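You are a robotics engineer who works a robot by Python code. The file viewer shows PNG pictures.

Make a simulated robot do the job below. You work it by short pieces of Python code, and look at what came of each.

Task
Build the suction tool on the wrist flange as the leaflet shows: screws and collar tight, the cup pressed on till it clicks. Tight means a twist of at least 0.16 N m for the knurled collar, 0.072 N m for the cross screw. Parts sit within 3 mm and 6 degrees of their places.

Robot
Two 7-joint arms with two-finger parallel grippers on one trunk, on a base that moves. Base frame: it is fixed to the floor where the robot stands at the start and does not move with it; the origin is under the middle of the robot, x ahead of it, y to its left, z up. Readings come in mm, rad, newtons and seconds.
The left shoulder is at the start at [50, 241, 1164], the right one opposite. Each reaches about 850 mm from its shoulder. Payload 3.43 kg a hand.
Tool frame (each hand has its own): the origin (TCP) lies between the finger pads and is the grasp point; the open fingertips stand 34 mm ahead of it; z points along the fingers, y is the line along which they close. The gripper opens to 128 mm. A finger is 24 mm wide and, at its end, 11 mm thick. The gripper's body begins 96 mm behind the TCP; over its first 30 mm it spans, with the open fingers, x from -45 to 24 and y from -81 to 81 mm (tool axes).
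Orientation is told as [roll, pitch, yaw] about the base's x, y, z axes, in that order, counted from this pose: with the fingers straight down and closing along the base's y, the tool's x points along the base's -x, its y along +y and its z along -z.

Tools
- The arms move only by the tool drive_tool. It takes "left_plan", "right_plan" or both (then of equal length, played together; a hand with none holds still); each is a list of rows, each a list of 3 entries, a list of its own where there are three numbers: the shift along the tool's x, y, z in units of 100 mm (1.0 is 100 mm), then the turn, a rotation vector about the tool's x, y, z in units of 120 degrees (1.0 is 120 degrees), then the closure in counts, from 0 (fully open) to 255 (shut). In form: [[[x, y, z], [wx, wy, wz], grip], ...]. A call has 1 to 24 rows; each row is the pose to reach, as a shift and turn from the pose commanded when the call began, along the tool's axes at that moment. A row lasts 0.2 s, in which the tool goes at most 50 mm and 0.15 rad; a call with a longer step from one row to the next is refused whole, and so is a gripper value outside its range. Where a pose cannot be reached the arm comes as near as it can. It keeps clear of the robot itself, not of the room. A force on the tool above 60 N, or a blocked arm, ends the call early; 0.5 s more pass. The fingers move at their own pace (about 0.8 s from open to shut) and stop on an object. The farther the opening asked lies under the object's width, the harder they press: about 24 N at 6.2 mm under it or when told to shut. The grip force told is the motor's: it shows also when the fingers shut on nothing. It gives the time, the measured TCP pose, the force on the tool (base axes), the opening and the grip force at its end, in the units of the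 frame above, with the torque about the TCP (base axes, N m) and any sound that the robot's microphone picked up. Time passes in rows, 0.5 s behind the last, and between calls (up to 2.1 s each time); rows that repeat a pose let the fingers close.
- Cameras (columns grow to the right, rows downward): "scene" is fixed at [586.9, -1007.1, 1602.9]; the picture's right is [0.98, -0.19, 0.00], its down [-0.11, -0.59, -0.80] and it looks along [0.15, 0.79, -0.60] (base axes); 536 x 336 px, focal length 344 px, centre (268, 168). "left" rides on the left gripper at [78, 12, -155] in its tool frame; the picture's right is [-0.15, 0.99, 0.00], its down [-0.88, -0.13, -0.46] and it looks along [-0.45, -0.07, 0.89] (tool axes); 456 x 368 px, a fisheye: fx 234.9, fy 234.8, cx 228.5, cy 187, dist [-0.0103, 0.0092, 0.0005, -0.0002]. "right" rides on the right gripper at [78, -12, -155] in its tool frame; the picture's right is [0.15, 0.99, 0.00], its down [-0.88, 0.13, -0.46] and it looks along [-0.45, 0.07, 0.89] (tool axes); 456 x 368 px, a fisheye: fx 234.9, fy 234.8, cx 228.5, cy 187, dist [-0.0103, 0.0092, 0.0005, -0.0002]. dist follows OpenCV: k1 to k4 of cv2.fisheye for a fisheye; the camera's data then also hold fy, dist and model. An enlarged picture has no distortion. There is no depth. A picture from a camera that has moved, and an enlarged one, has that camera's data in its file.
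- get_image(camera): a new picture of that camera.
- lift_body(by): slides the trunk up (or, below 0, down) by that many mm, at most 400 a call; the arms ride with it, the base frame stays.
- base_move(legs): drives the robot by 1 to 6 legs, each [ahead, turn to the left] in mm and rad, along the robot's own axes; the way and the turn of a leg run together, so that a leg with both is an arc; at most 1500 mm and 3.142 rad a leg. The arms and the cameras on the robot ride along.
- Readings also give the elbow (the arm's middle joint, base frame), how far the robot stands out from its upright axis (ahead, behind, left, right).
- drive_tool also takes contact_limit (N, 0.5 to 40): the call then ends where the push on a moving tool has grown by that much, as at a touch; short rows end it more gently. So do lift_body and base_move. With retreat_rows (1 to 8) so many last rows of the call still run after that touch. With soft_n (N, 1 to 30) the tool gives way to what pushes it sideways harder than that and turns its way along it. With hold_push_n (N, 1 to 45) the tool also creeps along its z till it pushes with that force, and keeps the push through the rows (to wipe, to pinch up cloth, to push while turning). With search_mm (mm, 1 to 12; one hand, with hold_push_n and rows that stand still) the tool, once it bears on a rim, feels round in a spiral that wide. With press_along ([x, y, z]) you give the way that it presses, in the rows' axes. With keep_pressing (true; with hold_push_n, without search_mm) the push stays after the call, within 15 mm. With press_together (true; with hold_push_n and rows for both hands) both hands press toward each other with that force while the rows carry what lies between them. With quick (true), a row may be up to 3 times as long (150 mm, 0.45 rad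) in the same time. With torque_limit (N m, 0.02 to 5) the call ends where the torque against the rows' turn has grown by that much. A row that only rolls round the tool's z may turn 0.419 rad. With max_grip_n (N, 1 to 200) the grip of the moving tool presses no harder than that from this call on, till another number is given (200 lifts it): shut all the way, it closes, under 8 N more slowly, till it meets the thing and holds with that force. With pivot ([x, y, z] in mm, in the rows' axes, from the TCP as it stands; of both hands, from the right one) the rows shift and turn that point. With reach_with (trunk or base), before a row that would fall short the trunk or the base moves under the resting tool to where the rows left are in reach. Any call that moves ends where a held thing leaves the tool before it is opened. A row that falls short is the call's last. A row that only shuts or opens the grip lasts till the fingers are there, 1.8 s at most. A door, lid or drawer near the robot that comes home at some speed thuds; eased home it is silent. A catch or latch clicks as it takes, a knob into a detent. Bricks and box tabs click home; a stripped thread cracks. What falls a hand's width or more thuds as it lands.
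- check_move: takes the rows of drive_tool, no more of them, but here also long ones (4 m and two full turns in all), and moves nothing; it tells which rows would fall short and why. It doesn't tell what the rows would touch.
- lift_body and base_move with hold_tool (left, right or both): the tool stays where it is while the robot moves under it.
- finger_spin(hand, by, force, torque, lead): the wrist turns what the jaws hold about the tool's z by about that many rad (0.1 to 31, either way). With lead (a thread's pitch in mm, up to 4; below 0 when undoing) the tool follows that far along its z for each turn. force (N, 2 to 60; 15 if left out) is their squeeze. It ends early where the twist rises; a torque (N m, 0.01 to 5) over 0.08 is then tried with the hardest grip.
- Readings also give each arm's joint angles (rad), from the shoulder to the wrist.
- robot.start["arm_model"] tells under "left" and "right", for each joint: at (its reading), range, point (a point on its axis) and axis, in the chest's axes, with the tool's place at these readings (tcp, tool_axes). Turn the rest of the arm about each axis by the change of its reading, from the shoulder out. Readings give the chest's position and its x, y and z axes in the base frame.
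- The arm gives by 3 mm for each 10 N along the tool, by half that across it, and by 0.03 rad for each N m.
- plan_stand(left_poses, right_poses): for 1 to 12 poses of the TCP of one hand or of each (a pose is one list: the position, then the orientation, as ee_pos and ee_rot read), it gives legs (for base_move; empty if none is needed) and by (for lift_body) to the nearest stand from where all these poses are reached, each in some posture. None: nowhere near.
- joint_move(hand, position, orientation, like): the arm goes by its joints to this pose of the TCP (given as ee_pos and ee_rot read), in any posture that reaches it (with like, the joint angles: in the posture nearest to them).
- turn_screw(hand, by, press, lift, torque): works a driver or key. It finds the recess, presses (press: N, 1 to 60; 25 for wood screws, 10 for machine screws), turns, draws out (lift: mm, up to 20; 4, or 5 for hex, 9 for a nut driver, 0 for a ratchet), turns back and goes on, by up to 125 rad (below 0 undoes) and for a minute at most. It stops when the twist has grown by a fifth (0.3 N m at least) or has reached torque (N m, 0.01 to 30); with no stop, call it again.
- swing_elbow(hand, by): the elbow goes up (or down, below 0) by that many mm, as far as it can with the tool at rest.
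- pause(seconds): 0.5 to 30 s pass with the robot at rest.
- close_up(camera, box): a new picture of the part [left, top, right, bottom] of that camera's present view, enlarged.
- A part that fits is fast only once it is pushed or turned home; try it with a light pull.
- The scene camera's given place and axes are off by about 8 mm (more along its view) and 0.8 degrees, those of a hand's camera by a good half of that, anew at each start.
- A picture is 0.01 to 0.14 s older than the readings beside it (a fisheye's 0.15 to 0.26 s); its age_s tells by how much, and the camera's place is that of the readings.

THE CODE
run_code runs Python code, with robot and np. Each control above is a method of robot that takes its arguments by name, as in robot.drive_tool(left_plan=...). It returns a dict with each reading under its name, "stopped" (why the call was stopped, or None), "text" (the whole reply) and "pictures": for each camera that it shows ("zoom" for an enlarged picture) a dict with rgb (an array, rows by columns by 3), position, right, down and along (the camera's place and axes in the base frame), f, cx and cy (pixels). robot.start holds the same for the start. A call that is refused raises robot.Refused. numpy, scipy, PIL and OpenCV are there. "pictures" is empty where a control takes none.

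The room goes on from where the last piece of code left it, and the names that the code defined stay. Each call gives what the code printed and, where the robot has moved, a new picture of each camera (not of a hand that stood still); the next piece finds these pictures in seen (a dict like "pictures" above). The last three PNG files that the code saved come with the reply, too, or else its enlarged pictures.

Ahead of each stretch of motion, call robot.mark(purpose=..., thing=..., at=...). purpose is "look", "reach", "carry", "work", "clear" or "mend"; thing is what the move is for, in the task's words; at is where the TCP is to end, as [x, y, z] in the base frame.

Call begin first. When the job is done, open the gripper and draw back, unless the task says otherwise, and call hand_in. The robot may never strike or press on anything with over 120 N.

Request:
begin()

```text
The code runs in /workdir/runs/start0.
t: 0.0
left_ee_pos: [375.1, 446.8, 1153.8]
left_ee_rot: [-0.001, 0.0, -0.001]
left_ft_force: [-0.3, 0.3, 0.4]
left_ft_torque: [0.01, 0.01, -0.02]
left_gripper_width: 128.3
left_grasp_force: 0.2
left_joint angles: [-0.052, 2.208, 0.227, 1.639, 2.22, -1.66, 0.19]
left_elbow: [76.6, 489.6, 1350.7]
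right_ee_pos: [371.4, 10.6, 1162.3]
right_ee_rot: [0.002, 0.0, 0.001]
right_ft_force: [-0.8, -0.4, 0.1]
right_ft_torque: [0.01, 0.03, 0.04]
right_gripper_width: 128.2
right_grasp_force: 0.1
right_joint angles: [1.957, 0.141, -1.265, 1.513, -1.185, 1.929, -1.641]
right_elbow: [334.8, -269.0, 1282.9]
trunk travel left (down, up): [-335.0, 66.0]
robot x, y, heading: [-2.7, -1.0, -0.0]
stands out: [420.0, 280.0, 555.0, 328.0]
chest position: [-0.3, 0.2, 1163.6]
chest axes: [[1.0, 0.0, 0.0], [0.0, 1.0, 0.0], [0.0, 0.0, 1.0]]
at 0 s; pictures: scene, right, left
```

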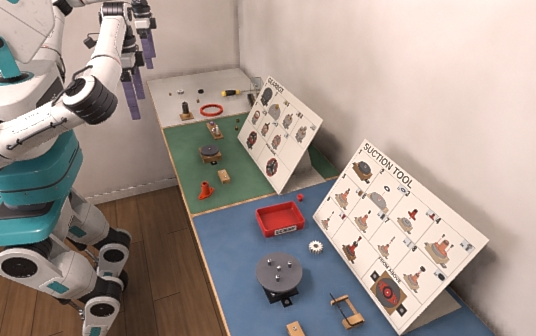

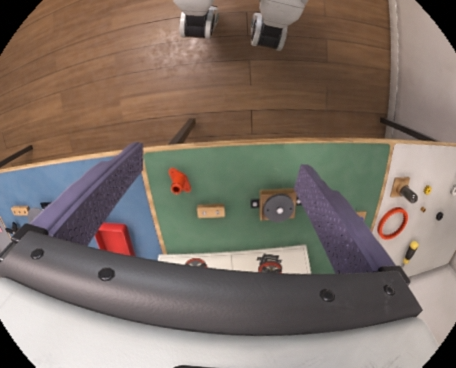

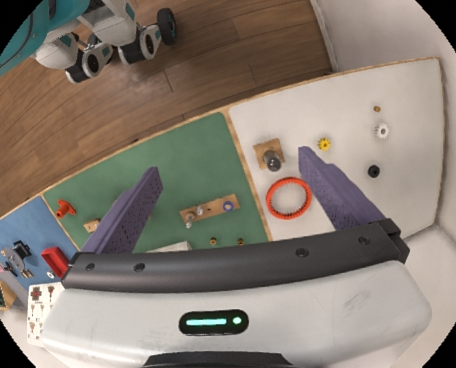

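```python
from PIL import Image
import cv2
def save(p,name): Image.fromarray(p['rgb']).save(name)
r=robot.close_up(camera='scene',box=[305,130,505,336])
print(r['text']); print(r['pictures'].keys()); save(r['pictures']['zoom'],'a.png')
r=robot.close_up(camera='scene',box=[320,135,430,235]); save(r['pictures']['zoom'],'b.png')
r=robot.close_up(camera='scene',box=[370,190,480,300]); save(r['pictures']['zoom'],'c.png')
print(robot.start.keys())
print(robot.start['arm_model'])
```

```text
1.63 times; it has an f, cx and cy of its own
dict_keys(['zoom'])
dict_keys(['stopped', 'text', 't', 'left_ee_pos', 'left_ee_rot', 'left_ft_force', 'left_ft_torque', 'left_gripper_width', 'left_grasp_force', 'left_joint angles', 'left_elbow', 'right_ee_pos', 'right_ee_rot', 'right_ft_force', 'right_ft_torque', 'right_gripper_width', 'right_grasp_force', 'right_joint angles', 'right_elbow', 'trunk travel left (down, up)', 'robot x, y, heading', 'stands out', 'chest position', 'chest axes', 'pictures', 'arm_model'])
{'left': {'at': [-0.05184, 2.20837, 0.22654, 1.63817, 2.21971, -1.66033, 0.18954], 'range': [[-1.15192, 2.96706], [-0.40143, 2.56563], [-2.56563, 2.56563], [0.03491, 2.51327], [-2.86234, 2.86234], [-2.00713, 2.00713], [-3.00197, 3.00197]], 'point': [[50.0, 176.7, 0.0], [50.0, 241.1, 0.0], [52.9, 315.9, 55.3], [79.2, 487.6, 186.9], [175.0, 485.4, 207.5], [374.6, 447.2, 225.8], [374.6, 447.2, 170.8]], 'axis': [[0.0, -1.0, 0.0], [0.9987, 0.0, -0.0517], [-0.0308, -0.8035, -0.5945], [0.1838, 0.5801, -0.7936], [-0.9782, 0.1875, -0.0894], [-0.1883, -0.9821, 0.0], [-0.0001, 0.0, 1.0]], 'slides': [False, False, False, False, False, False, False], 'tcp': [374.6, 447.1, -10.2], 'tool_axes': [[-1.0, -0.0001, -0.0001], [-0.0001, 1.0, 0.0], [0.0001, 0.0, -1.0]]}, 'right': {'at': [1.95599, 0.14102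, -1.26554, 1.5132, -1.1856, 1.92772, -1.64009], 'range': [[-1.15192, 2.96706], [-0.40143, 2.56563], [-2.56563, 2.56563], [0.03491, 2.51327], [-2.86234, 2.86234], [-2.00713, 2.00713], [-3.00197, 3.00197]], 'point': [[50.0, -176.8, 0.0], [50.0, -241.2, 0.0], [135.3, -254.2, 34.6], [334.6, -265.9, 121.9], [359.1, -180.0, 162.5], [372.2, 10.6, 233.9], [372.2, 10.7, 178.9]], 'axis': [[0.0, -1.0, 0.0], [0.3758, 0.0, -0.9267], [0.9175, -0.1406, 0.3721], [-0.3976, -0.2975, 0.868], [0.0641, 0.9346, 0.3498], [-0.9976, 0.0686, -0.0005], [0.0005, 0.0003, -1.0]], 'slides': [False, False, False, False, False, False, False], 'tcp': [372.3, 10.7, -2.1], 'tool_axes': [[-1.0, -0.0006, -0.0005], [-0.0006, 1.0, 0.0003], [0.0005, 0.0003, -1.0]]}}
at 0 s; pictures: a.png, b.png, c.png
```

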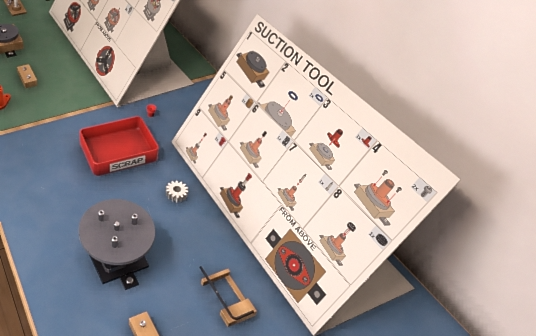

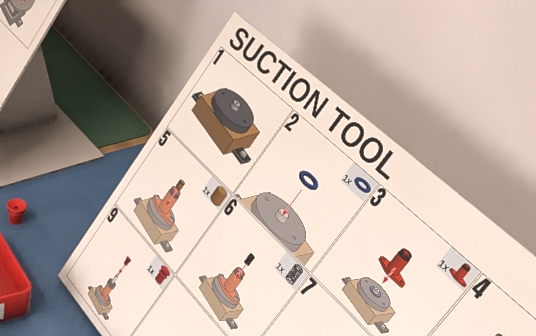

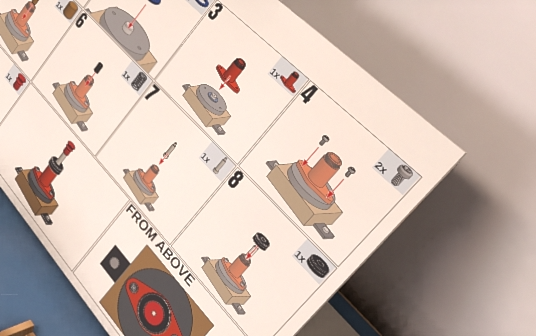

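```python
def mosaic(cam,box,s=6):
    W,H=(536,336) if cam=='scene' else (456,368)
    w,h=W/s,H/s
    out=np.zeros((int((box[3]-box[1])*s),int((box[2]-box[0])*s),3),np.uint8)
    return out
r=robot.close_up(camera='scene',box=[320,135,409,191]); z=r['pictures']['zoom']
print({k:v for k,v in z.items() if k!='rgb'}, z['rgb'].shape, r['text'])
print({k:v for k,v in robot.start['pictures']['scene'].items() if k!='rgb'})
print({k:v for k,v in robot.start['pictures']['left'].items() if k!='rgb'})
r=robot.close_up(camera='left',box=[170,185,260,257]); z=r['pictures']['zoom']; save(z,'a.png')
print({k:v for k,v in z.items() if k!='rgb'}, z['rgb'].shape, r['text'])
r=robot.close_up(camera='right',box=[240,175,316,236]); z=r['pictures']['zoom']; save(z,'b.png')
r=robot.close_up(camera='right',box=[157,160,233,221]); z=r['pictures']['zoom']; save(z,'c.png')
```

```text
{'position': array([  586.9, -1007.1,  1602.9]), 'right': array([ 0.9823, -0.1873,  0.    ]), 'down': array([-0.1121, -0.5878, -0.8012]), 'along': array([ 0.1501,  0.787 , -0.5984]), 'f': 2064.3, 'cx': -311.0, 'cy': 198.0, 'age_s': 0.035} (336, 536, 3) 6.00 times; it has an f, cx and cy of its own
{'position': array([  586.9, -1007.1,  1602.9]), 'right': array([ 0.9823, -0.1873,  0.    ]), 'down': array([-0.1121, -0.5878, -0.8012]), 'along': array([ 0.1501,  0.787 , -0.5984]), 'f': 344.1, 'cx': 268.0, 'cy': 168.0, 'age_s': 0.035}
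{'position': array([ 296.8,  459.5, 1309.2]), 'right': array([ 0.1468,  0.9891, -0.0012]), 'down': array([ 0.88  , -0.1301,  0.4567]), 'along': array([ 0.4516, -0.0681, -0.8896]), 'f': 234.9, 'cx': 228.5, 'cy': 187.0, 'fy': 234.8, 'dist': array([-0.0103,  0.0092,  0.0005, -0.0002]), 'model': 'fisheye', 'age_s': 0.198}
{'position': array([ 296.8,  459.5, 1309.2]), 'right': array([ 0.1468,  0.9891, -0.0012]), 'down': array([ 0.88  , -0.1301,  0.4567]), 'along': array([ 0.4516, -0.0681, -0.8896]), 'f': 1134.8, 'cx': 297.7, 'cy': 54.4, 'age_s': 0.198} (456, 456, 3) 4.83 times; it has an f, cx and cy of its own
at 0 s; pictures: a.png, b.png, c.png
```

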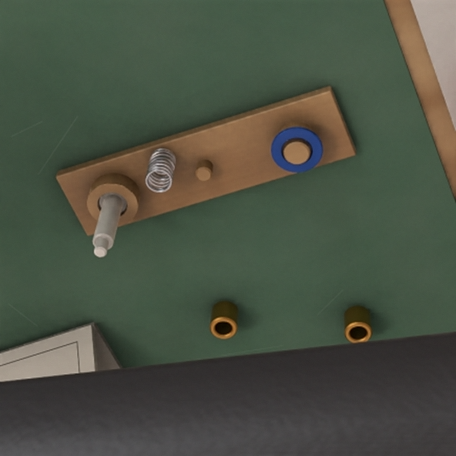

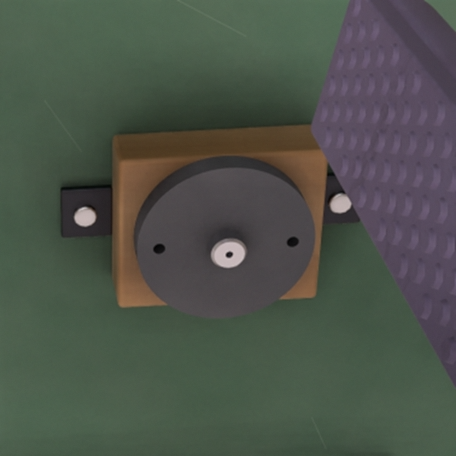

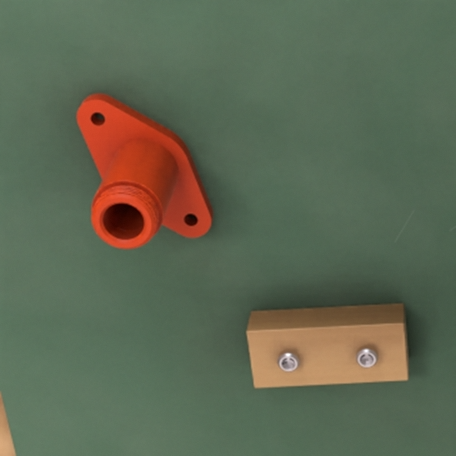

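```python
def zoom(cam,box):
    return robot.close_up(camera=cam,box=[int(b) for b in box])['pictures']['zoom']
def smosaic(box):
    s=6
    Wd,Hd=int((box[2]-box[0])*s),int((box[3]-box[1])*s)
    acc=np.zeros((Hd,Wd,3),np.float32); cnt=np.zeros((Hd,Wd,1),np.float32)
    for y in range(box[1],box[3],50):
        for x in range(box[0],box[2],82):
            x0=min(x,536-89);y0=min(y,336-56)
            z=zoom('scene',[x0,y0,x0+89,y0+56])
            k=s*344.1/z['f']
            M=np.array([[k,0,(268-box[0])*s-k*z['cx']],[0,k,(168-box[1])*s-k*z['cy']]])
            acc+=cv2.warpAffine(z['rgb'].astype(np.float32),M,(Wd,Hd))
            cnt[...,0]+=cv2.warpAffine(np.ones(z['rgb'].shape[:2],np.float32),M,(Wd,Hd))
    return (acc/np.maximum(cnt,1e-3)).clip(0,255).astype(np.uint8)
bx=[305,130,500,336]
ms=smosaic(bx)
src=np.float32([[365.5,139],[489,240],[401,334],[312,218]]); src=(src-[bx[0],bx[1]])*6
dst=np.float32([[0,0],[1600,0],[1600,1200],[0,1200]])
Hm=cv2.getPerspectiveTransform(src.astype(np.float32),dst)
lf=cv2.warpPerspective(ms,Hm,(1600,1200),flags=cv2.INTER_CUBIC)
Image.fromarray(lf).save('a.png')
m2=smosaic([150,70,330,215]); Image.fromarray(m2).save('b.png')
m3=smosaic([230,185,400,336]); Image.fromarray(m3).save('c.png')
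```

```text
at 0 s; pictures: a.png, b.png, c.png
```

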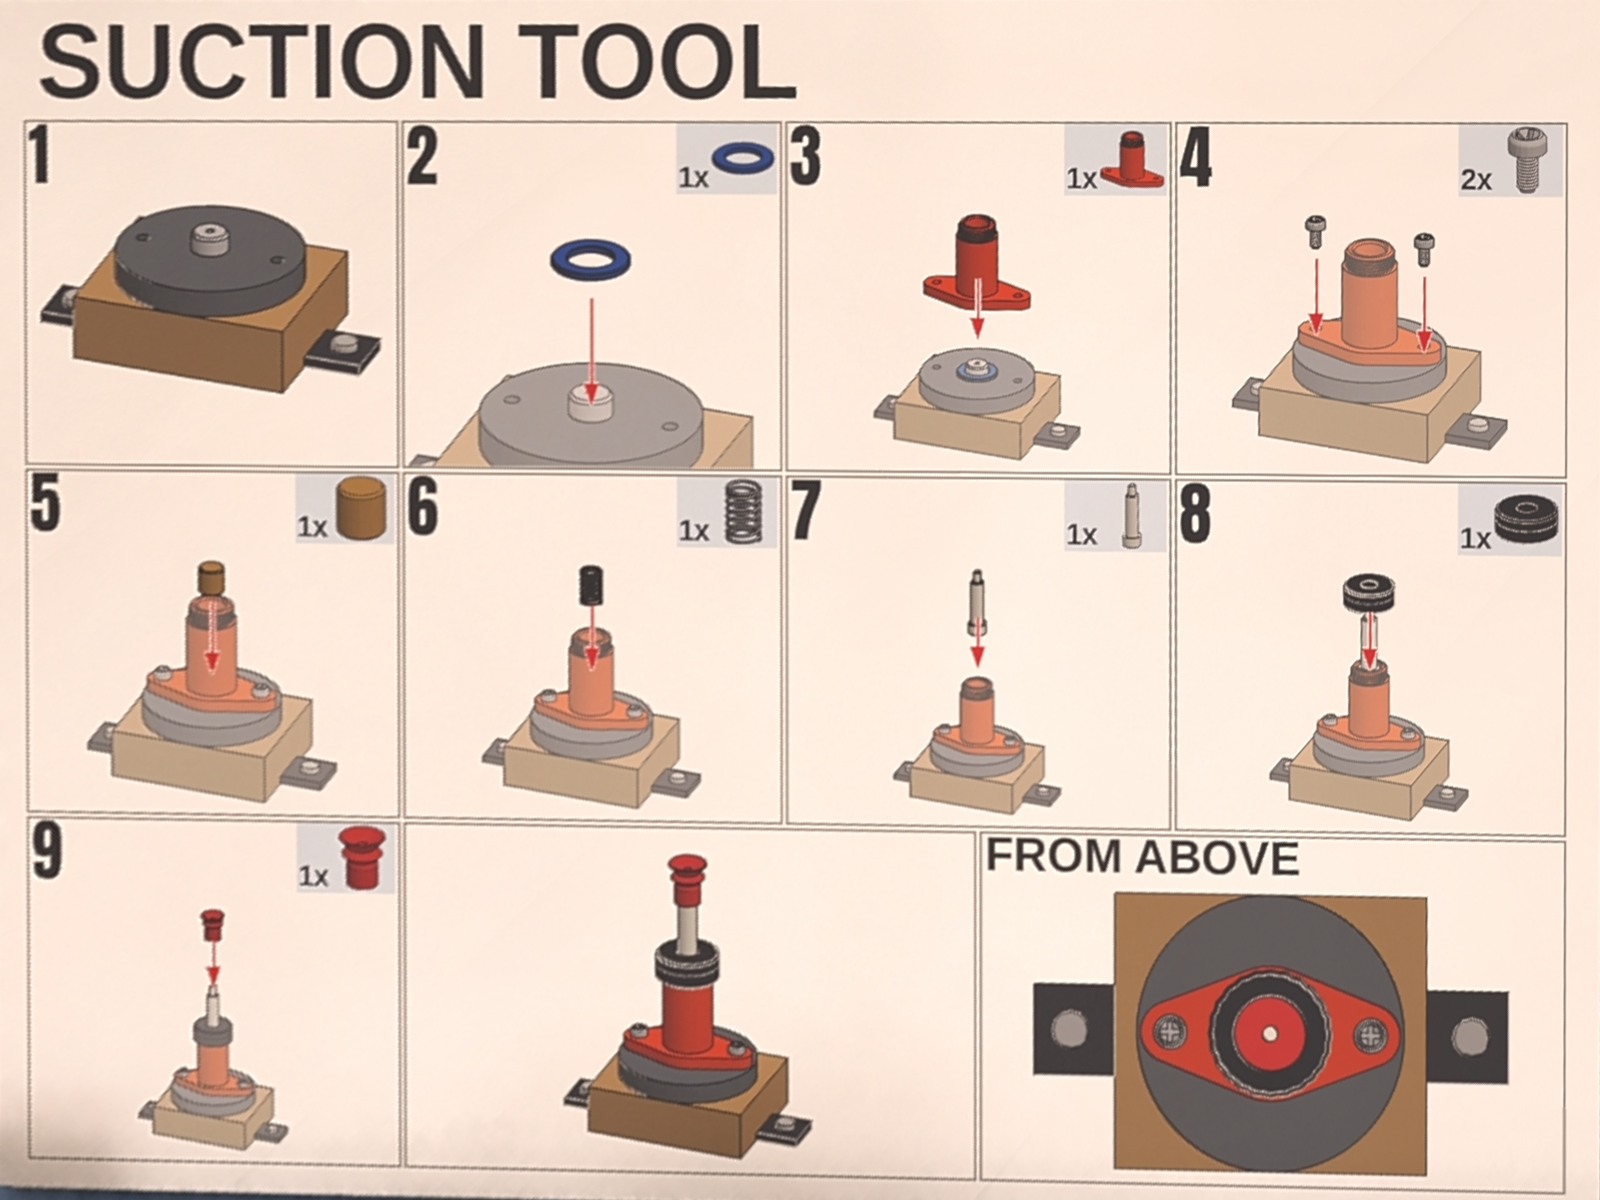

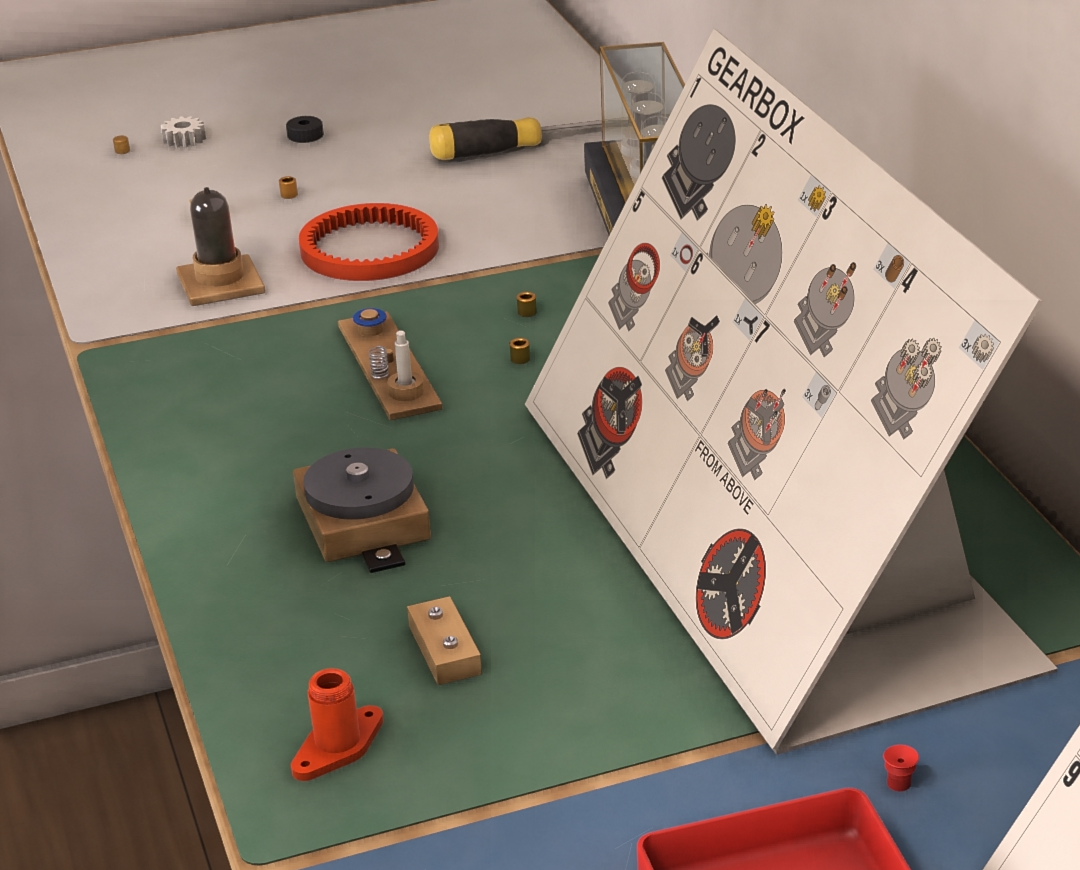

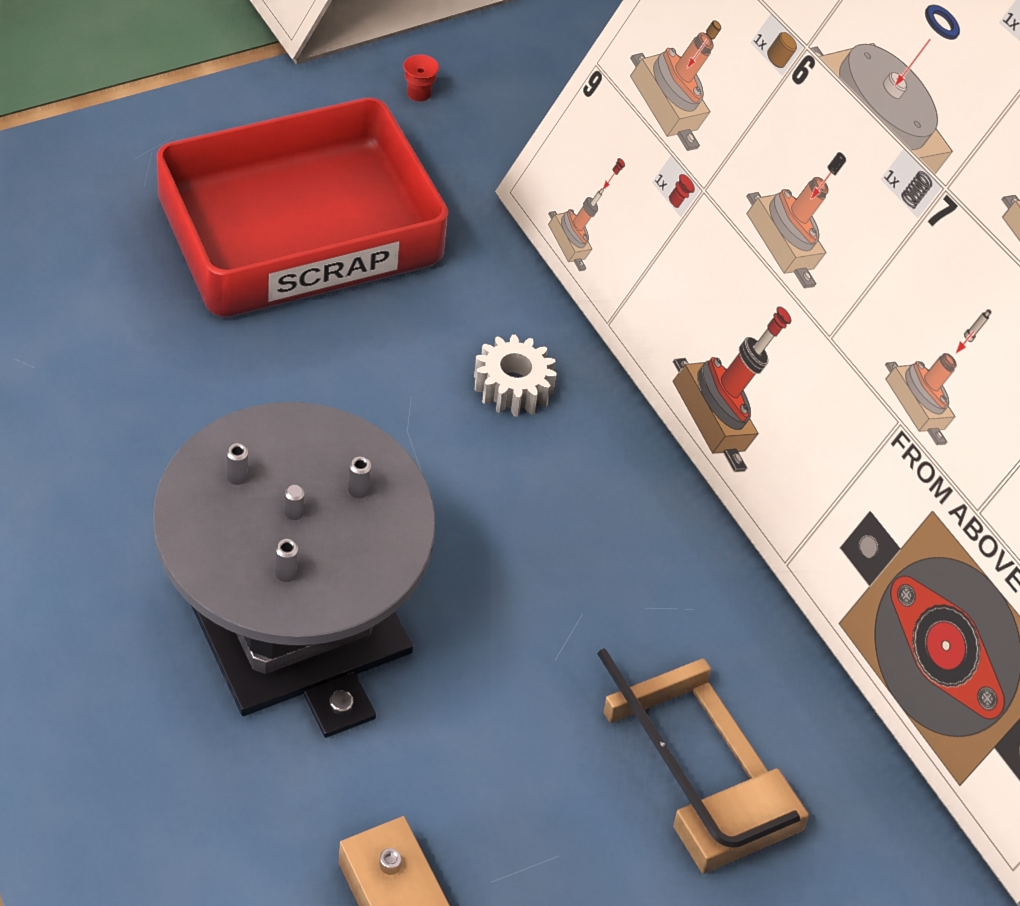

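```python
def tile(ims,name,cols=3):
    h=max(i.shape[0] for i in ims); w=max(i.shape[1] for i in ims)
    rows=(len(ims)+cols-1)//cols
    o=np.zeros((rows*h,min(cols,len(ims))*w,3),np.uint8)
    for k,i in enumerate(ims):
        o[(k//cols)*h:(k//cols)*h+i.shape[0],(k%cols)*w:(k%cols)*w+i.shape[1]]=i
    Image.fromarray(o).save(name)
def zc(cam,u,v,h=30):
    if cam=='scene': return zoom(cam,[u-h*1.5,v-h*0.94,u+h*1.5,v+h*0.94])
    return zoom(cam,[u-h,v-h,u+h,v+h])
Z={}
Z['L_drv']=zc('left',270,157); Z['L_fil']=zc('left',375,120); Z['L_col']=zc('left',372,170); Z['L_sun']=zc('left',325,150)
Z['L_rack']=zc('left',210,210,35); Z['R_drv']=zc('right',415,195)
tile([Z[k]['rgb'] for k in ['L_drv','L_fil','L_col','L_sun','L_rack','R_drv']],'a.png')
Z['S_drv']=zc('scene',186,108,16); Z['S_rack']=zc('scene',214,130,16); Z['S_fl']=zc('scene',210,155,16); Z['S_scr']=zc('scene',224,177,16); Z['S_body']=zc('scene',206,190,16); Z['S_cup']=zc('scene',300,198,16);Z['S_fil']=zc('scene',185,93,16); Z['S_big']=zc('scene',245,93,22)
tile([Z[k]['rgb'] for k in ['S_drv','S_rack','S_fl','S_scr','S_body','S_cup','S_fil','S_big']],'b.png')
```

```text
at 0 s; pictures: a.png, b.png
```

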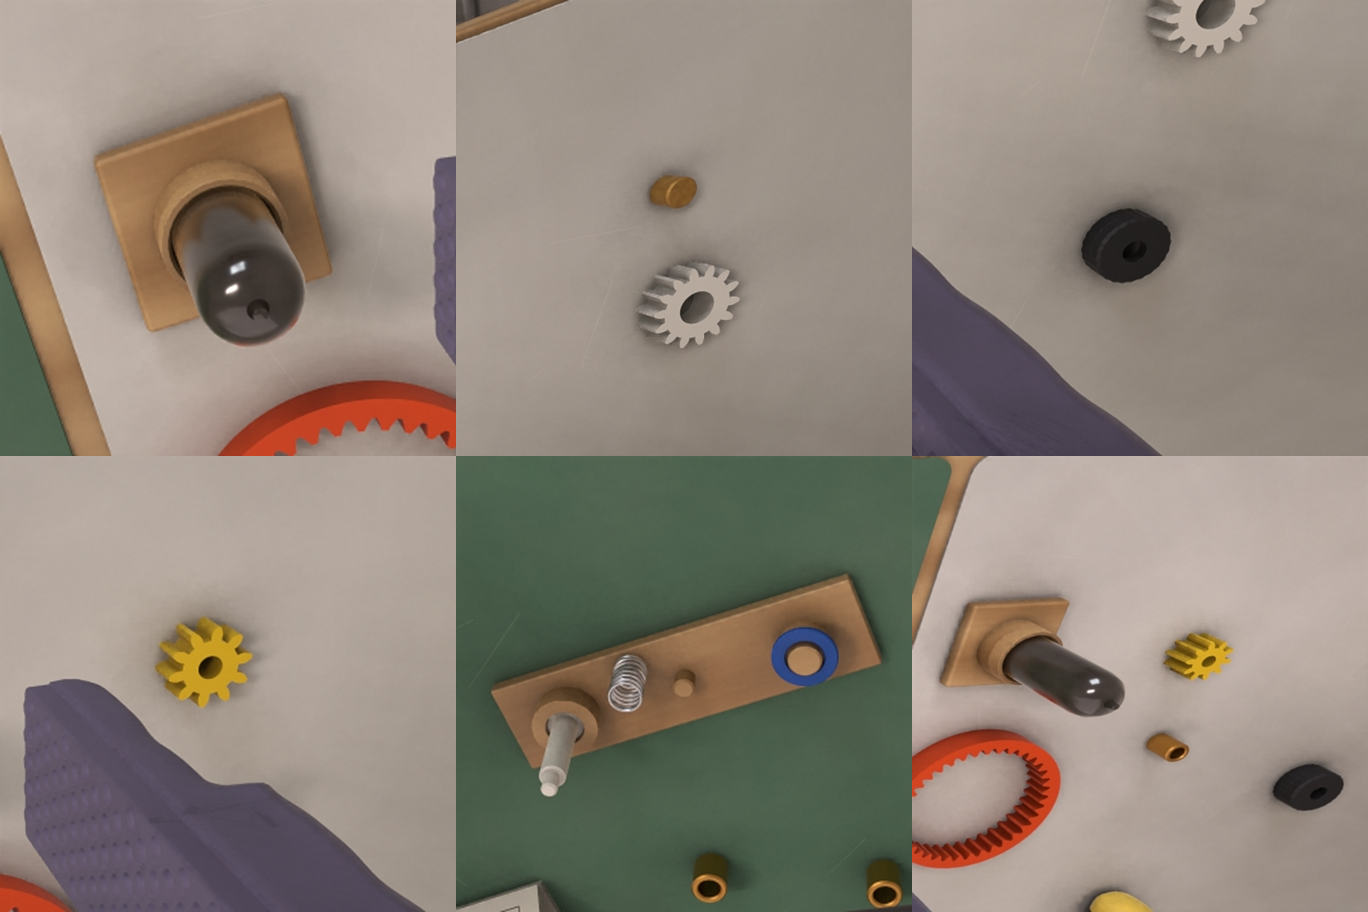

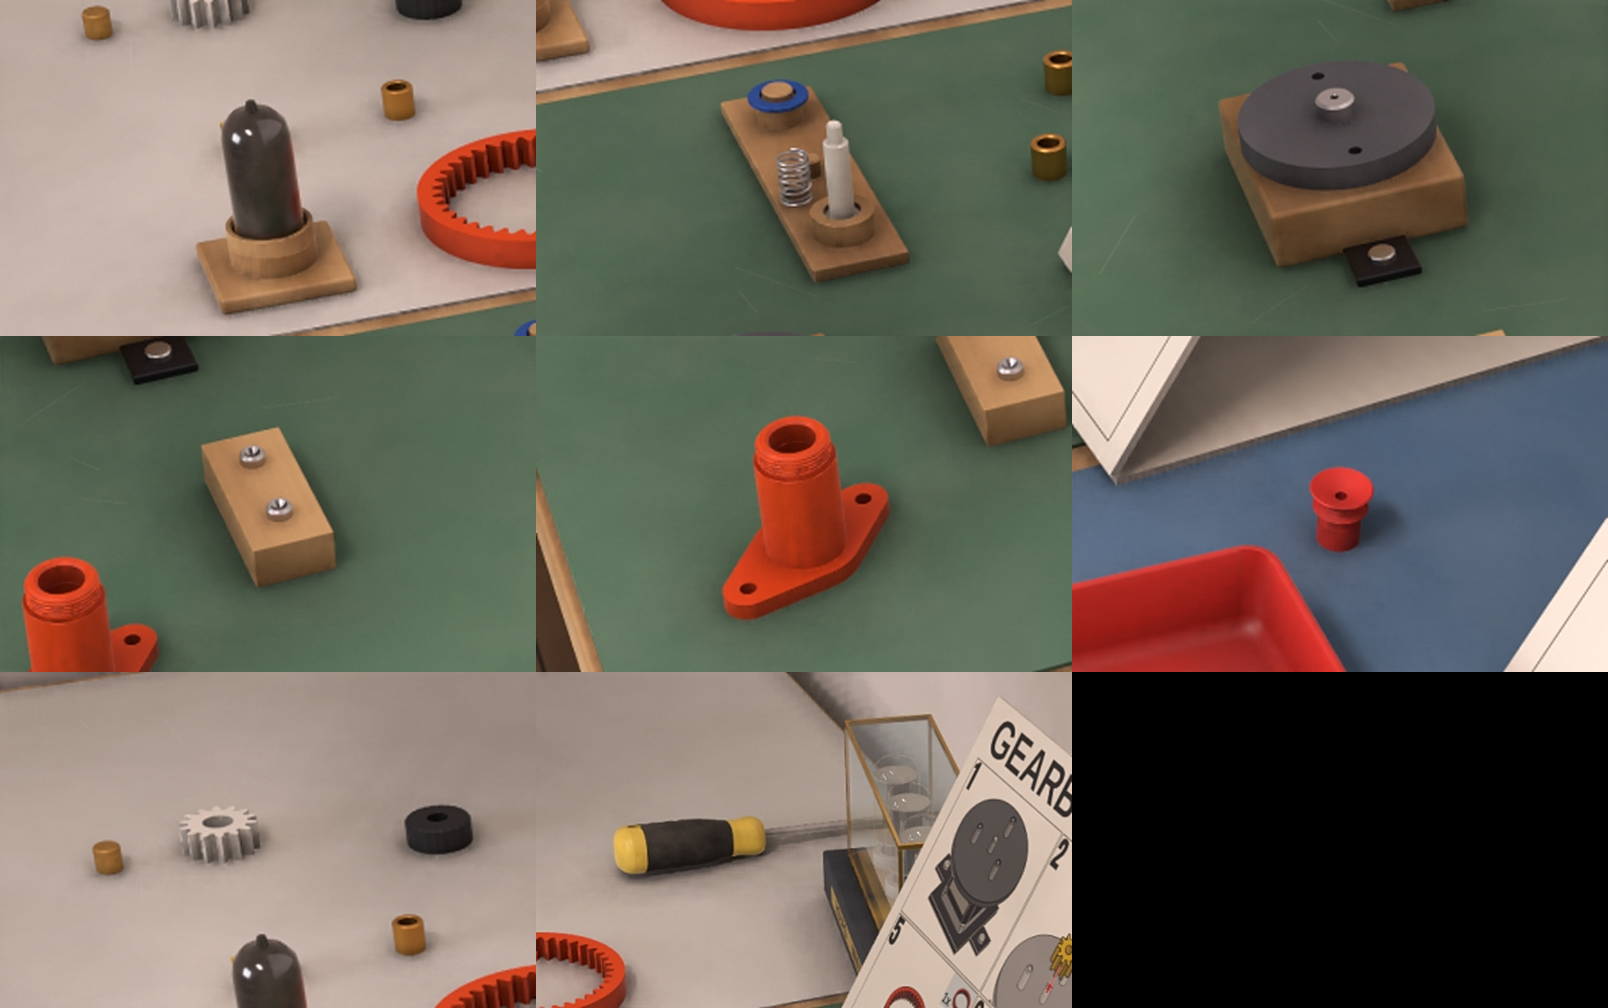

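```python
Z['R_a']=zc('right',35,205,30); Z['R_b']=zc('right',415,250,30); Z['L_a']=zc('left',32,262,30); Z['L_b']=zc('left',80,215,30); Z['R_c']=zc('right',120,240,30);Z['L_c']=zc('left',400,215,35)
tile([Z[k]['rgb'] for k in ['R_a','R_b','L_a','L_b','R_c','L_c']],'a.png')
Z['R_fl']=zc('right',278,205,30); Z['R_body']=zc('right',195,192,36)
tile([Z[k]['rgb'] for k in ['R_fl','R_body']],'b.png')
def ray(p,u,v):
    if 'dist' in p:
        K=np.array([[p['f'],0,p['cx']],[0,p['fy'],p['cy']],[0,0,1]])
        x,y=cv2.fisheye.undistortPoints(np.array([[[u,v]]],float),K,np.array(p['dist'],float))[0,0]
    else:
        x,y=(u-p['cx'])/p['f'],(v-p['cy'])/p['f']
    d=x*p['right']+y*p['down']+p['along']
    return np.array(p['position'],float),d/np.linalg.norm(d)
def tri(*obs):
    A=np.zeros((3,3));b=np.zeros(3);rs=[]
    for p,u,v in obs:
        o,d=ray(p,u,v);M=np.eye(3)-np.outer(d,d);A+=M;b+=M@o;rs.append((o,M))
    X=np.linalg.solve(A,b)
    return X.round(1),[round(float(np.linalg.norm(M@(X-o))),1) for o,M in rs]
def onz(p,u,v,z):
    o,d=ray(p,u,v);return (o+d*(z-o[2])/d[2]).round(1)
def proj(p,X):
    X=np.atleast_2d(np.array(X,float))-p['position']
    c=np.stack([X@p['right'],X@p['down'],X@p['along']],1)
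    if 'dist' in p:
        K=np.array([[p['f'],0,p['cx']],[0,p['fy'],p['cy']],[0,0,1]])
        return cv2.fisheye.projectPoints(c[None],np.zeros(3),np.zeros(3),K,np.array(p['dist'],float))[0][0]
    return np.stack([p['cx']+p['f']*c[:,0]/c[:,2],p['cy']+p['f']*c[:,1]/c[:,2]],1)
np.set_printoptions(suppress=True,precision=3,linewidth=160)
print('valve tip LR',tri((Z['L_drv'],260,313),(Z['R_drv'],1119-912,707-456)))
print('valve tip LS',tri((Z['L_drv'],260,313),(Z['S_drv'],251,101)))
print('collar LR',tri((Z['L_col'],1134-912,250),(Z['R_drv'],1318-912,793-456)))
print('collar LS',tri((Z['L_col'],1134-912,250),(Z['S_fil'],437,817-672)))
print('filter LS',tri((Z['L_fil'],683-456,192),(Z['S_fil'],107,848-672)))
print('seal peg LS',tri((Z['L_rack'],805-456,660-456),(Z['S_rack'],777-536,90)))
print('plunger LS',tri((Z['L_rack'],548-456,790-456),(Z['S_rack'],834-536,124)))
print('spring LS',tri((Z['L_rack'],625-456,696-456),(Z['S_rack'],792-536,158)))
print('boss RS',tri((Z['R_fl'],228,256),(Z['S_fl'],1334-1072,97)))
```

```text
valve tip LR (array([468.7, 521.1, 915.5]), [0.8, 0.8])
valve tip LS (array([480.4, 525.1, 886.5]), [1.8, 1.8])
collar LR (array([540.2, 783.9, 852.6]), [0.9, 0.9])
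collar LS (array([557.9, 809.5, 812.7]), [4.4, 4.4])
filter LS (array([392.6, 811.8, 807. ]), [3.1, 3.1])
seal peg LS (array([594.8, 413.4, 824.3]), [2.5, 2.5])
plunger LS (array([614.9, 313.5, 861.4]), [2.0, 2.0])
spring LS (array([597.3, 343.1, 830.8]), [2.1, 2.1])
boss RS (array([574. , 165. , 846.7]), [2.2, 2.2])
at 0 s; pictures: a.png, b.png
```

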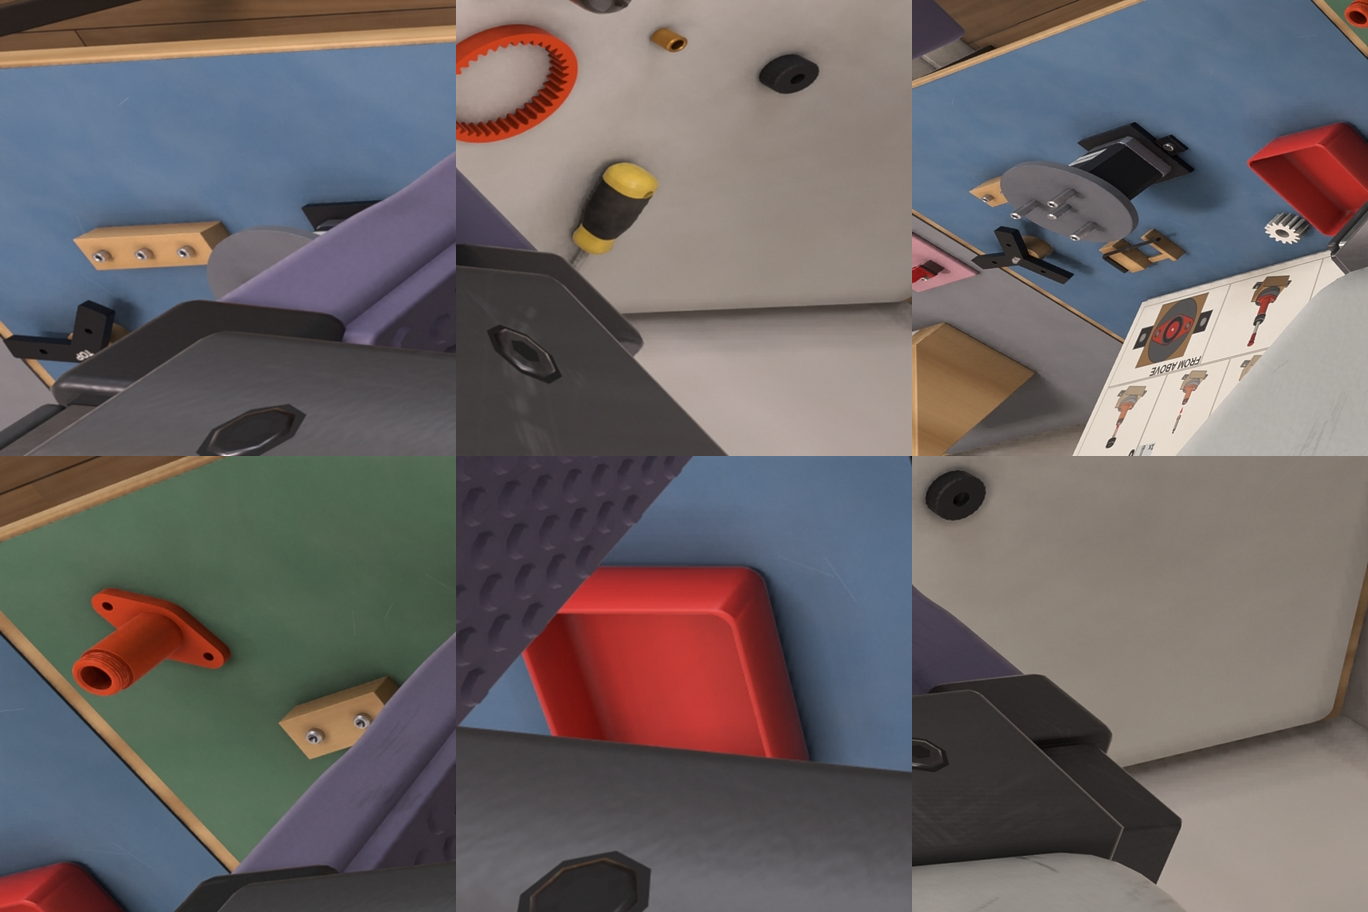

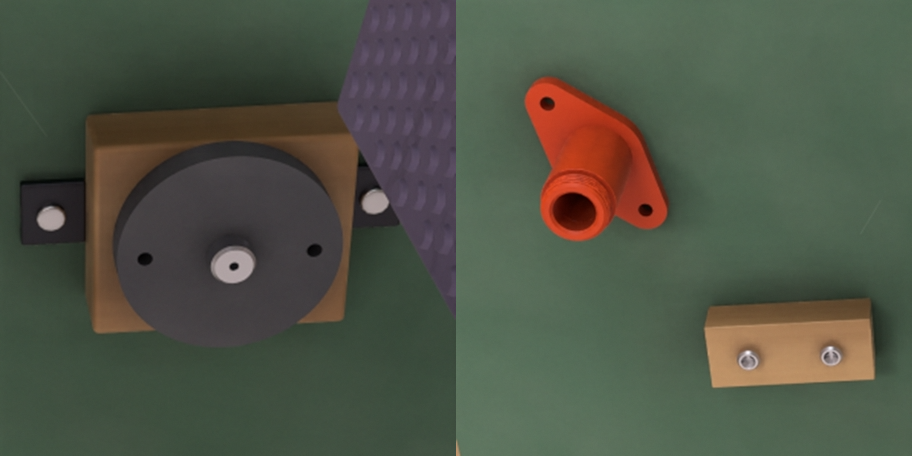

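```python
from scipy.spatial.transform import Rotation as Rot
from scipy.optimize import least_squares
CAL={c:np.zeros(6) for c in ['left','right','scene']}
for k in Z: Z[k]['cam']={'L':'left','R':'right','S':'scene'}[k[0]]; Z[k]['st']=k[0]+'0'
def fix(p,cal=None):
    c=CAL[p['cam']] if cal is None else cal
    R=np.stack([p['right'],p['down'],p['along']],1)
    U,_,Vt=np.linalg.svd(R);R=U@Vt
    q=dict(p);q['position']=p['position']+R@c[:3]
    R=R@Rot.from_rotvec(c[3:6]).as_matrix()
    q['right'],q['down'],q['along']=R.T
    return q
OBS=[]
def ob(k,name,u,v): OBS.append((k,name,u%Z[k]['rgb'].shape[1],v%Z[k]['rgb'].shape[0]))
ob('L_drv','valve',260,313);ob('R_drv','valve',1119,707);ob('S_drv','valve',251,102)
ob('L_col','collar',1134,250);ob('R_drv','collar',1318,793);ob('S_fil','collar',437,817)
ob('L_fil','filter',683,192);ob('S_fil','filter',107,848)
ob('L_fil','planet1',697,307);ob('S_fil','planet1',218,822)
ob('L_sun','sun',210,667);ob('R_drv','sun',1209,661)
ob('R_drv','bush0',1178,752);ob('S_drv','bush0',397,86)
ob('L_rack','bush1',709,888);ob('S_rack','bush1',1048,142)
ob('L_rack','bush2',884,893);ob('S_rack','bush2',1059,59)
ob('L_rack','peg',805,660);ob('S_rack','peg',777,90)
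ob('L_rack','plunger',548,790);ob('S_rack','plunger',834,124)
ob('R_fl','boss',234,266);ob('S_fl','boss',1334,97)
ob('R_fl','fhR',145,259);ob('S_fl','fhR',1355,150)
ob('R_fl','fhL',314.5,250);ob('S_fl','fhL',1318,76)
ob('R_fl','boltR',50.5,218.5);ob('S_fl','boltR',1381,251)
ob('R_body','bh1',547,103.5);ob('S_body','bh1',748,588);ob('L_b','bh1',107.5,606.5)
ob('R_body','bh2',645.5,210);ob('S_body','bh2',863,498);ob('L_b','bh2',208.5,657)
ob('R_body','btop',574,211);ob('S_body','btop',792,437);ob('L_b','btop',94,676)
ob('R_body','scr1',748.5,361);ob('S_scr','scr1',279,506);ob('L_b','scr1',315,737)
ob('R_body','scr2',831,356.5);ob('S_scr','scr2',252,453);ob('L_b','scr2',361,722)
ob('R_body','blk1',712.5,387);ob('S_scr','blk1',334,533);ob('L_b','blk1',307,759)
ob('R_body','blk2',705.5,327);ob('S_scr','blk2',253,552);ob('L_b','blk2',279,721)
def ba():
    names=sorted({o[1] for o in OBS}); names=[n for n in names if len({Z[o[0]]['st'] for o in OBS if o[1]==n})>1]
    cams=['left','right','scene']
    X0=np.array([tri(*[(fix(Z[o[0]]),o[2],o[3]) for o in OBS if o[1]==n])[0] for n in names])
    sg={'left':[3,3,4,.005,.005,.005],'right':[3,3,4,.005,.005,.005],'scene':[6,6,12,.009,.009,.009]}
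    def f(x):
        r=[]
        for i,c in enumerate(cams): r+=list(x[6*i:6*i+6])
        F={}
        for k,n,u,v in OBS:
            if n not in names: continue
            if k not in F:
                i=cams.index(Z[k]['cam']);F[k]=fix(Z[k],x[6*i:6*i+6]*sg[cams[i]])
            j=names.index(n)
            r+=list((proj(F[k],x[18+3*j:21+3*j])[0]-[u,v])/1.0)
        return np.array(r)
    s=least_squares(f,np.r_[np.zeros(18),X0.ravel()])
    for i,c in enumerate(cams): CAL[c]=s.x[6*i:6*i+6]*sg[c]; print(c,CAL[c][:3],np.degrees(CAL[c][3:]))
    cov=np.linalg.inv(s.jac.T@s.jac);sd=np.sqrt(np.diag(cov))
    P={n:s.x[18+3*j:21+3*j] for j,n in enumerate(names)}
    for j,n in enumerate(names): print(n,P[n].round(1),sd[18+3*j:21+3*j].round(1))
    print('rms',np.sqrt(np.mean(s.fun[18:]**2)),np.abs(s.fun[18:]).max())
    return P
P=ba()
S0={c:dict(robot.start['pictures'][c],cam=c) for c in CAL}
Z['S_fing']=zoom('scene',[100,40,180,125]); Z['L_d']=zoom('left',[0,245,40,285]); Z['R_d']=zoom('right',[0,205,50,255])
tile([Z[k]['rgb'] for k in ['S_fing','L_d','R_d']],'a.png')
Image.fromarray(smosaic([0,0,230,336])).resize((920,1344)).save('b.png')
```

```text
left [-0.848  0.929 -9.358] [ 0.012 -0.278 -0.341]
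right [ 0.29  -0.45  12.244] [0.068 0.041 0.191]
scene [ -3.784  -3.262 -15.323] [ 0.365  0.03  -0.12 ]
bh1 [522.3 -93.4 828.5] [3.  3.3 3.9]
bh2 [560.8 -55.2 828.5] [3.1 3.2 3.9]
blk1 [630.7 -23.3 838. ] [3.3 3.1 3.9]
blk2 [603.3 -28.  837.5] [3.2 3.1 3.9]
boltR [578.9 107.2 829.4] [3.2 2.8 4. ]
boss [568.1 160.5 863.2] [3.1 2.7 3.9]
btop [541.1 -74.2 872. ] [3.  3.1 3.7]
bush0 [532.2 676.2 835.4] [3.5 4.8 5.1]
bush1 [697.6 355.5 836. ] [3.7 3.  4.2]
bush2 [710.6 427.8 835.5] [3.9 3.2 4.4]
collar [549.7 799.  834.1] [3.8 5.5 5.4]
fhL [562.8 187.  856.2] [3.1 2.7 4. ]
fhR [573.7 134.1 856.4] [3.1 2.7 3.9]
filter [386.5 796.6 832.1] [3.4 5.8 5.8]
peg [588.5 412.  841.2] [3.4 3.  4.3]
planet1 [441.  812.2 834.8] [3.5 5.9 5.7]
plunger [609.  313.4 877.1] [3.3 2.7 3.9]
scr1 [614.   -9.6 841.3] [3.3 3.  3.9]
scr2 [607.3  21.6 841.5] [3.2 3.  3.9]
sun [463.8 650.7 834.5] [3.3 4.2 5. ]
valve [473.6 521.5 905. ] [3.  3.3 4.2]
rms 0.43383585761477006 1.2535746383879314
at 0 s; pictures: a.png, b.png
```

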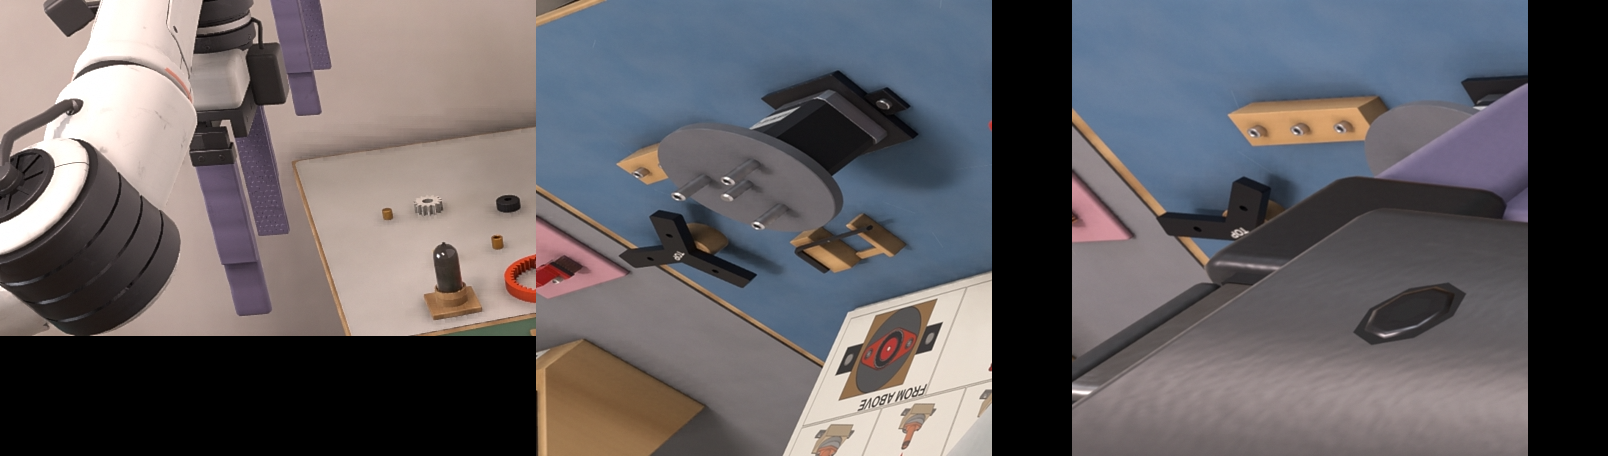

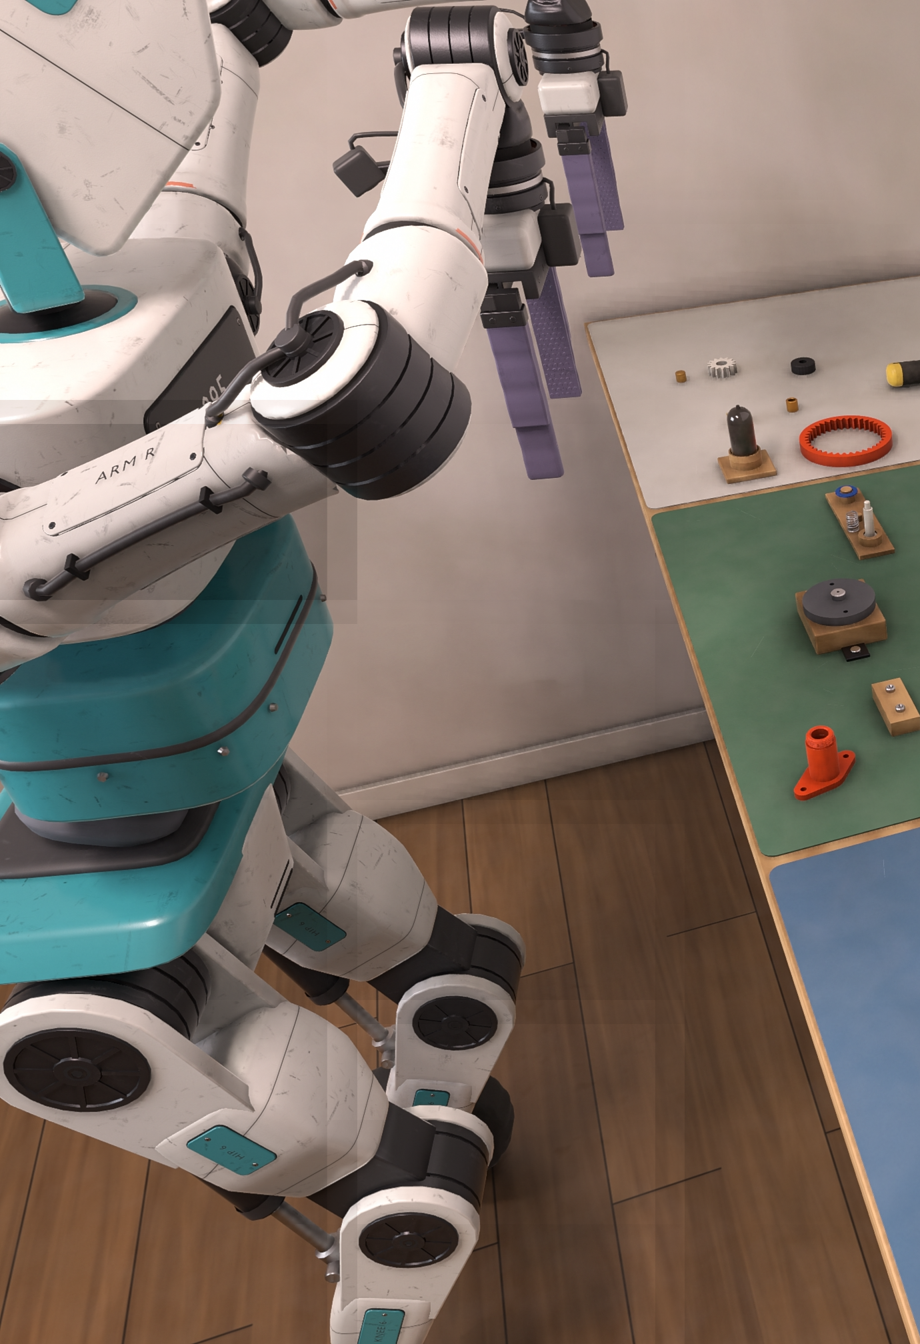

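```python
R0=np.diag([-1.,1,-1])
def RM(rpy): return Rot.from_euler('xyz',rpy).as_matrix()@R0
def RPY(R): return Rot.from_matrix(R@R0.T).as_euler('xyz')
last=robot.start
def pose(h,r=None):
    r=r or last
    return np.array(r[h+'_ee_pos'],float),RM(r[h+'_ee_rot'])
def mark(p,pts,img=None,col=(0,255,0)):
    im=p['rgb'].copy() if img is None else img
    for u,v in proj(fix(p),pts):
        if abs(u)<5000 and abs(v)<5000: cv2.circle(im,(int(round(u*16)),int(round(v*16))),16,col,-1,cv2.LINE_AA,4)
    return im
def Zm(k,cam,u,v,h,st):
    z=zc(cam,u,v,h);z['cam']=cam;z['st']=st;Z[k]=z;return z
ims=[]
for h in ['left','right']:
    t,R=pose(h)
    for s in [-1,1]:
        pts=np.array([[x,s*y,z] for x in [-12,12] for y in [64,75] for z in [34,24,14,0]])@R.T+t
        u,v=proj(fix(S0[h]),t+R@[0,s*66,28])[0]
        z=Zm(f'{h}_f{s}',h,u,v,22,h[0].upper()+'0')
        ims.append(cv2.resize(mark(z,pts),None,fx=1.5,fy=1.5))
        print(z['f'],z['rgb'].shape)
tile(ims,'a.png',2)
```

```text
1701.1 (456, 456, 3)
1701.1 (456, 456, 3)
1701.1 (456, 456, 3)
1701.1 (456, 456, 3)
at 0 s; pictures: a.png
```

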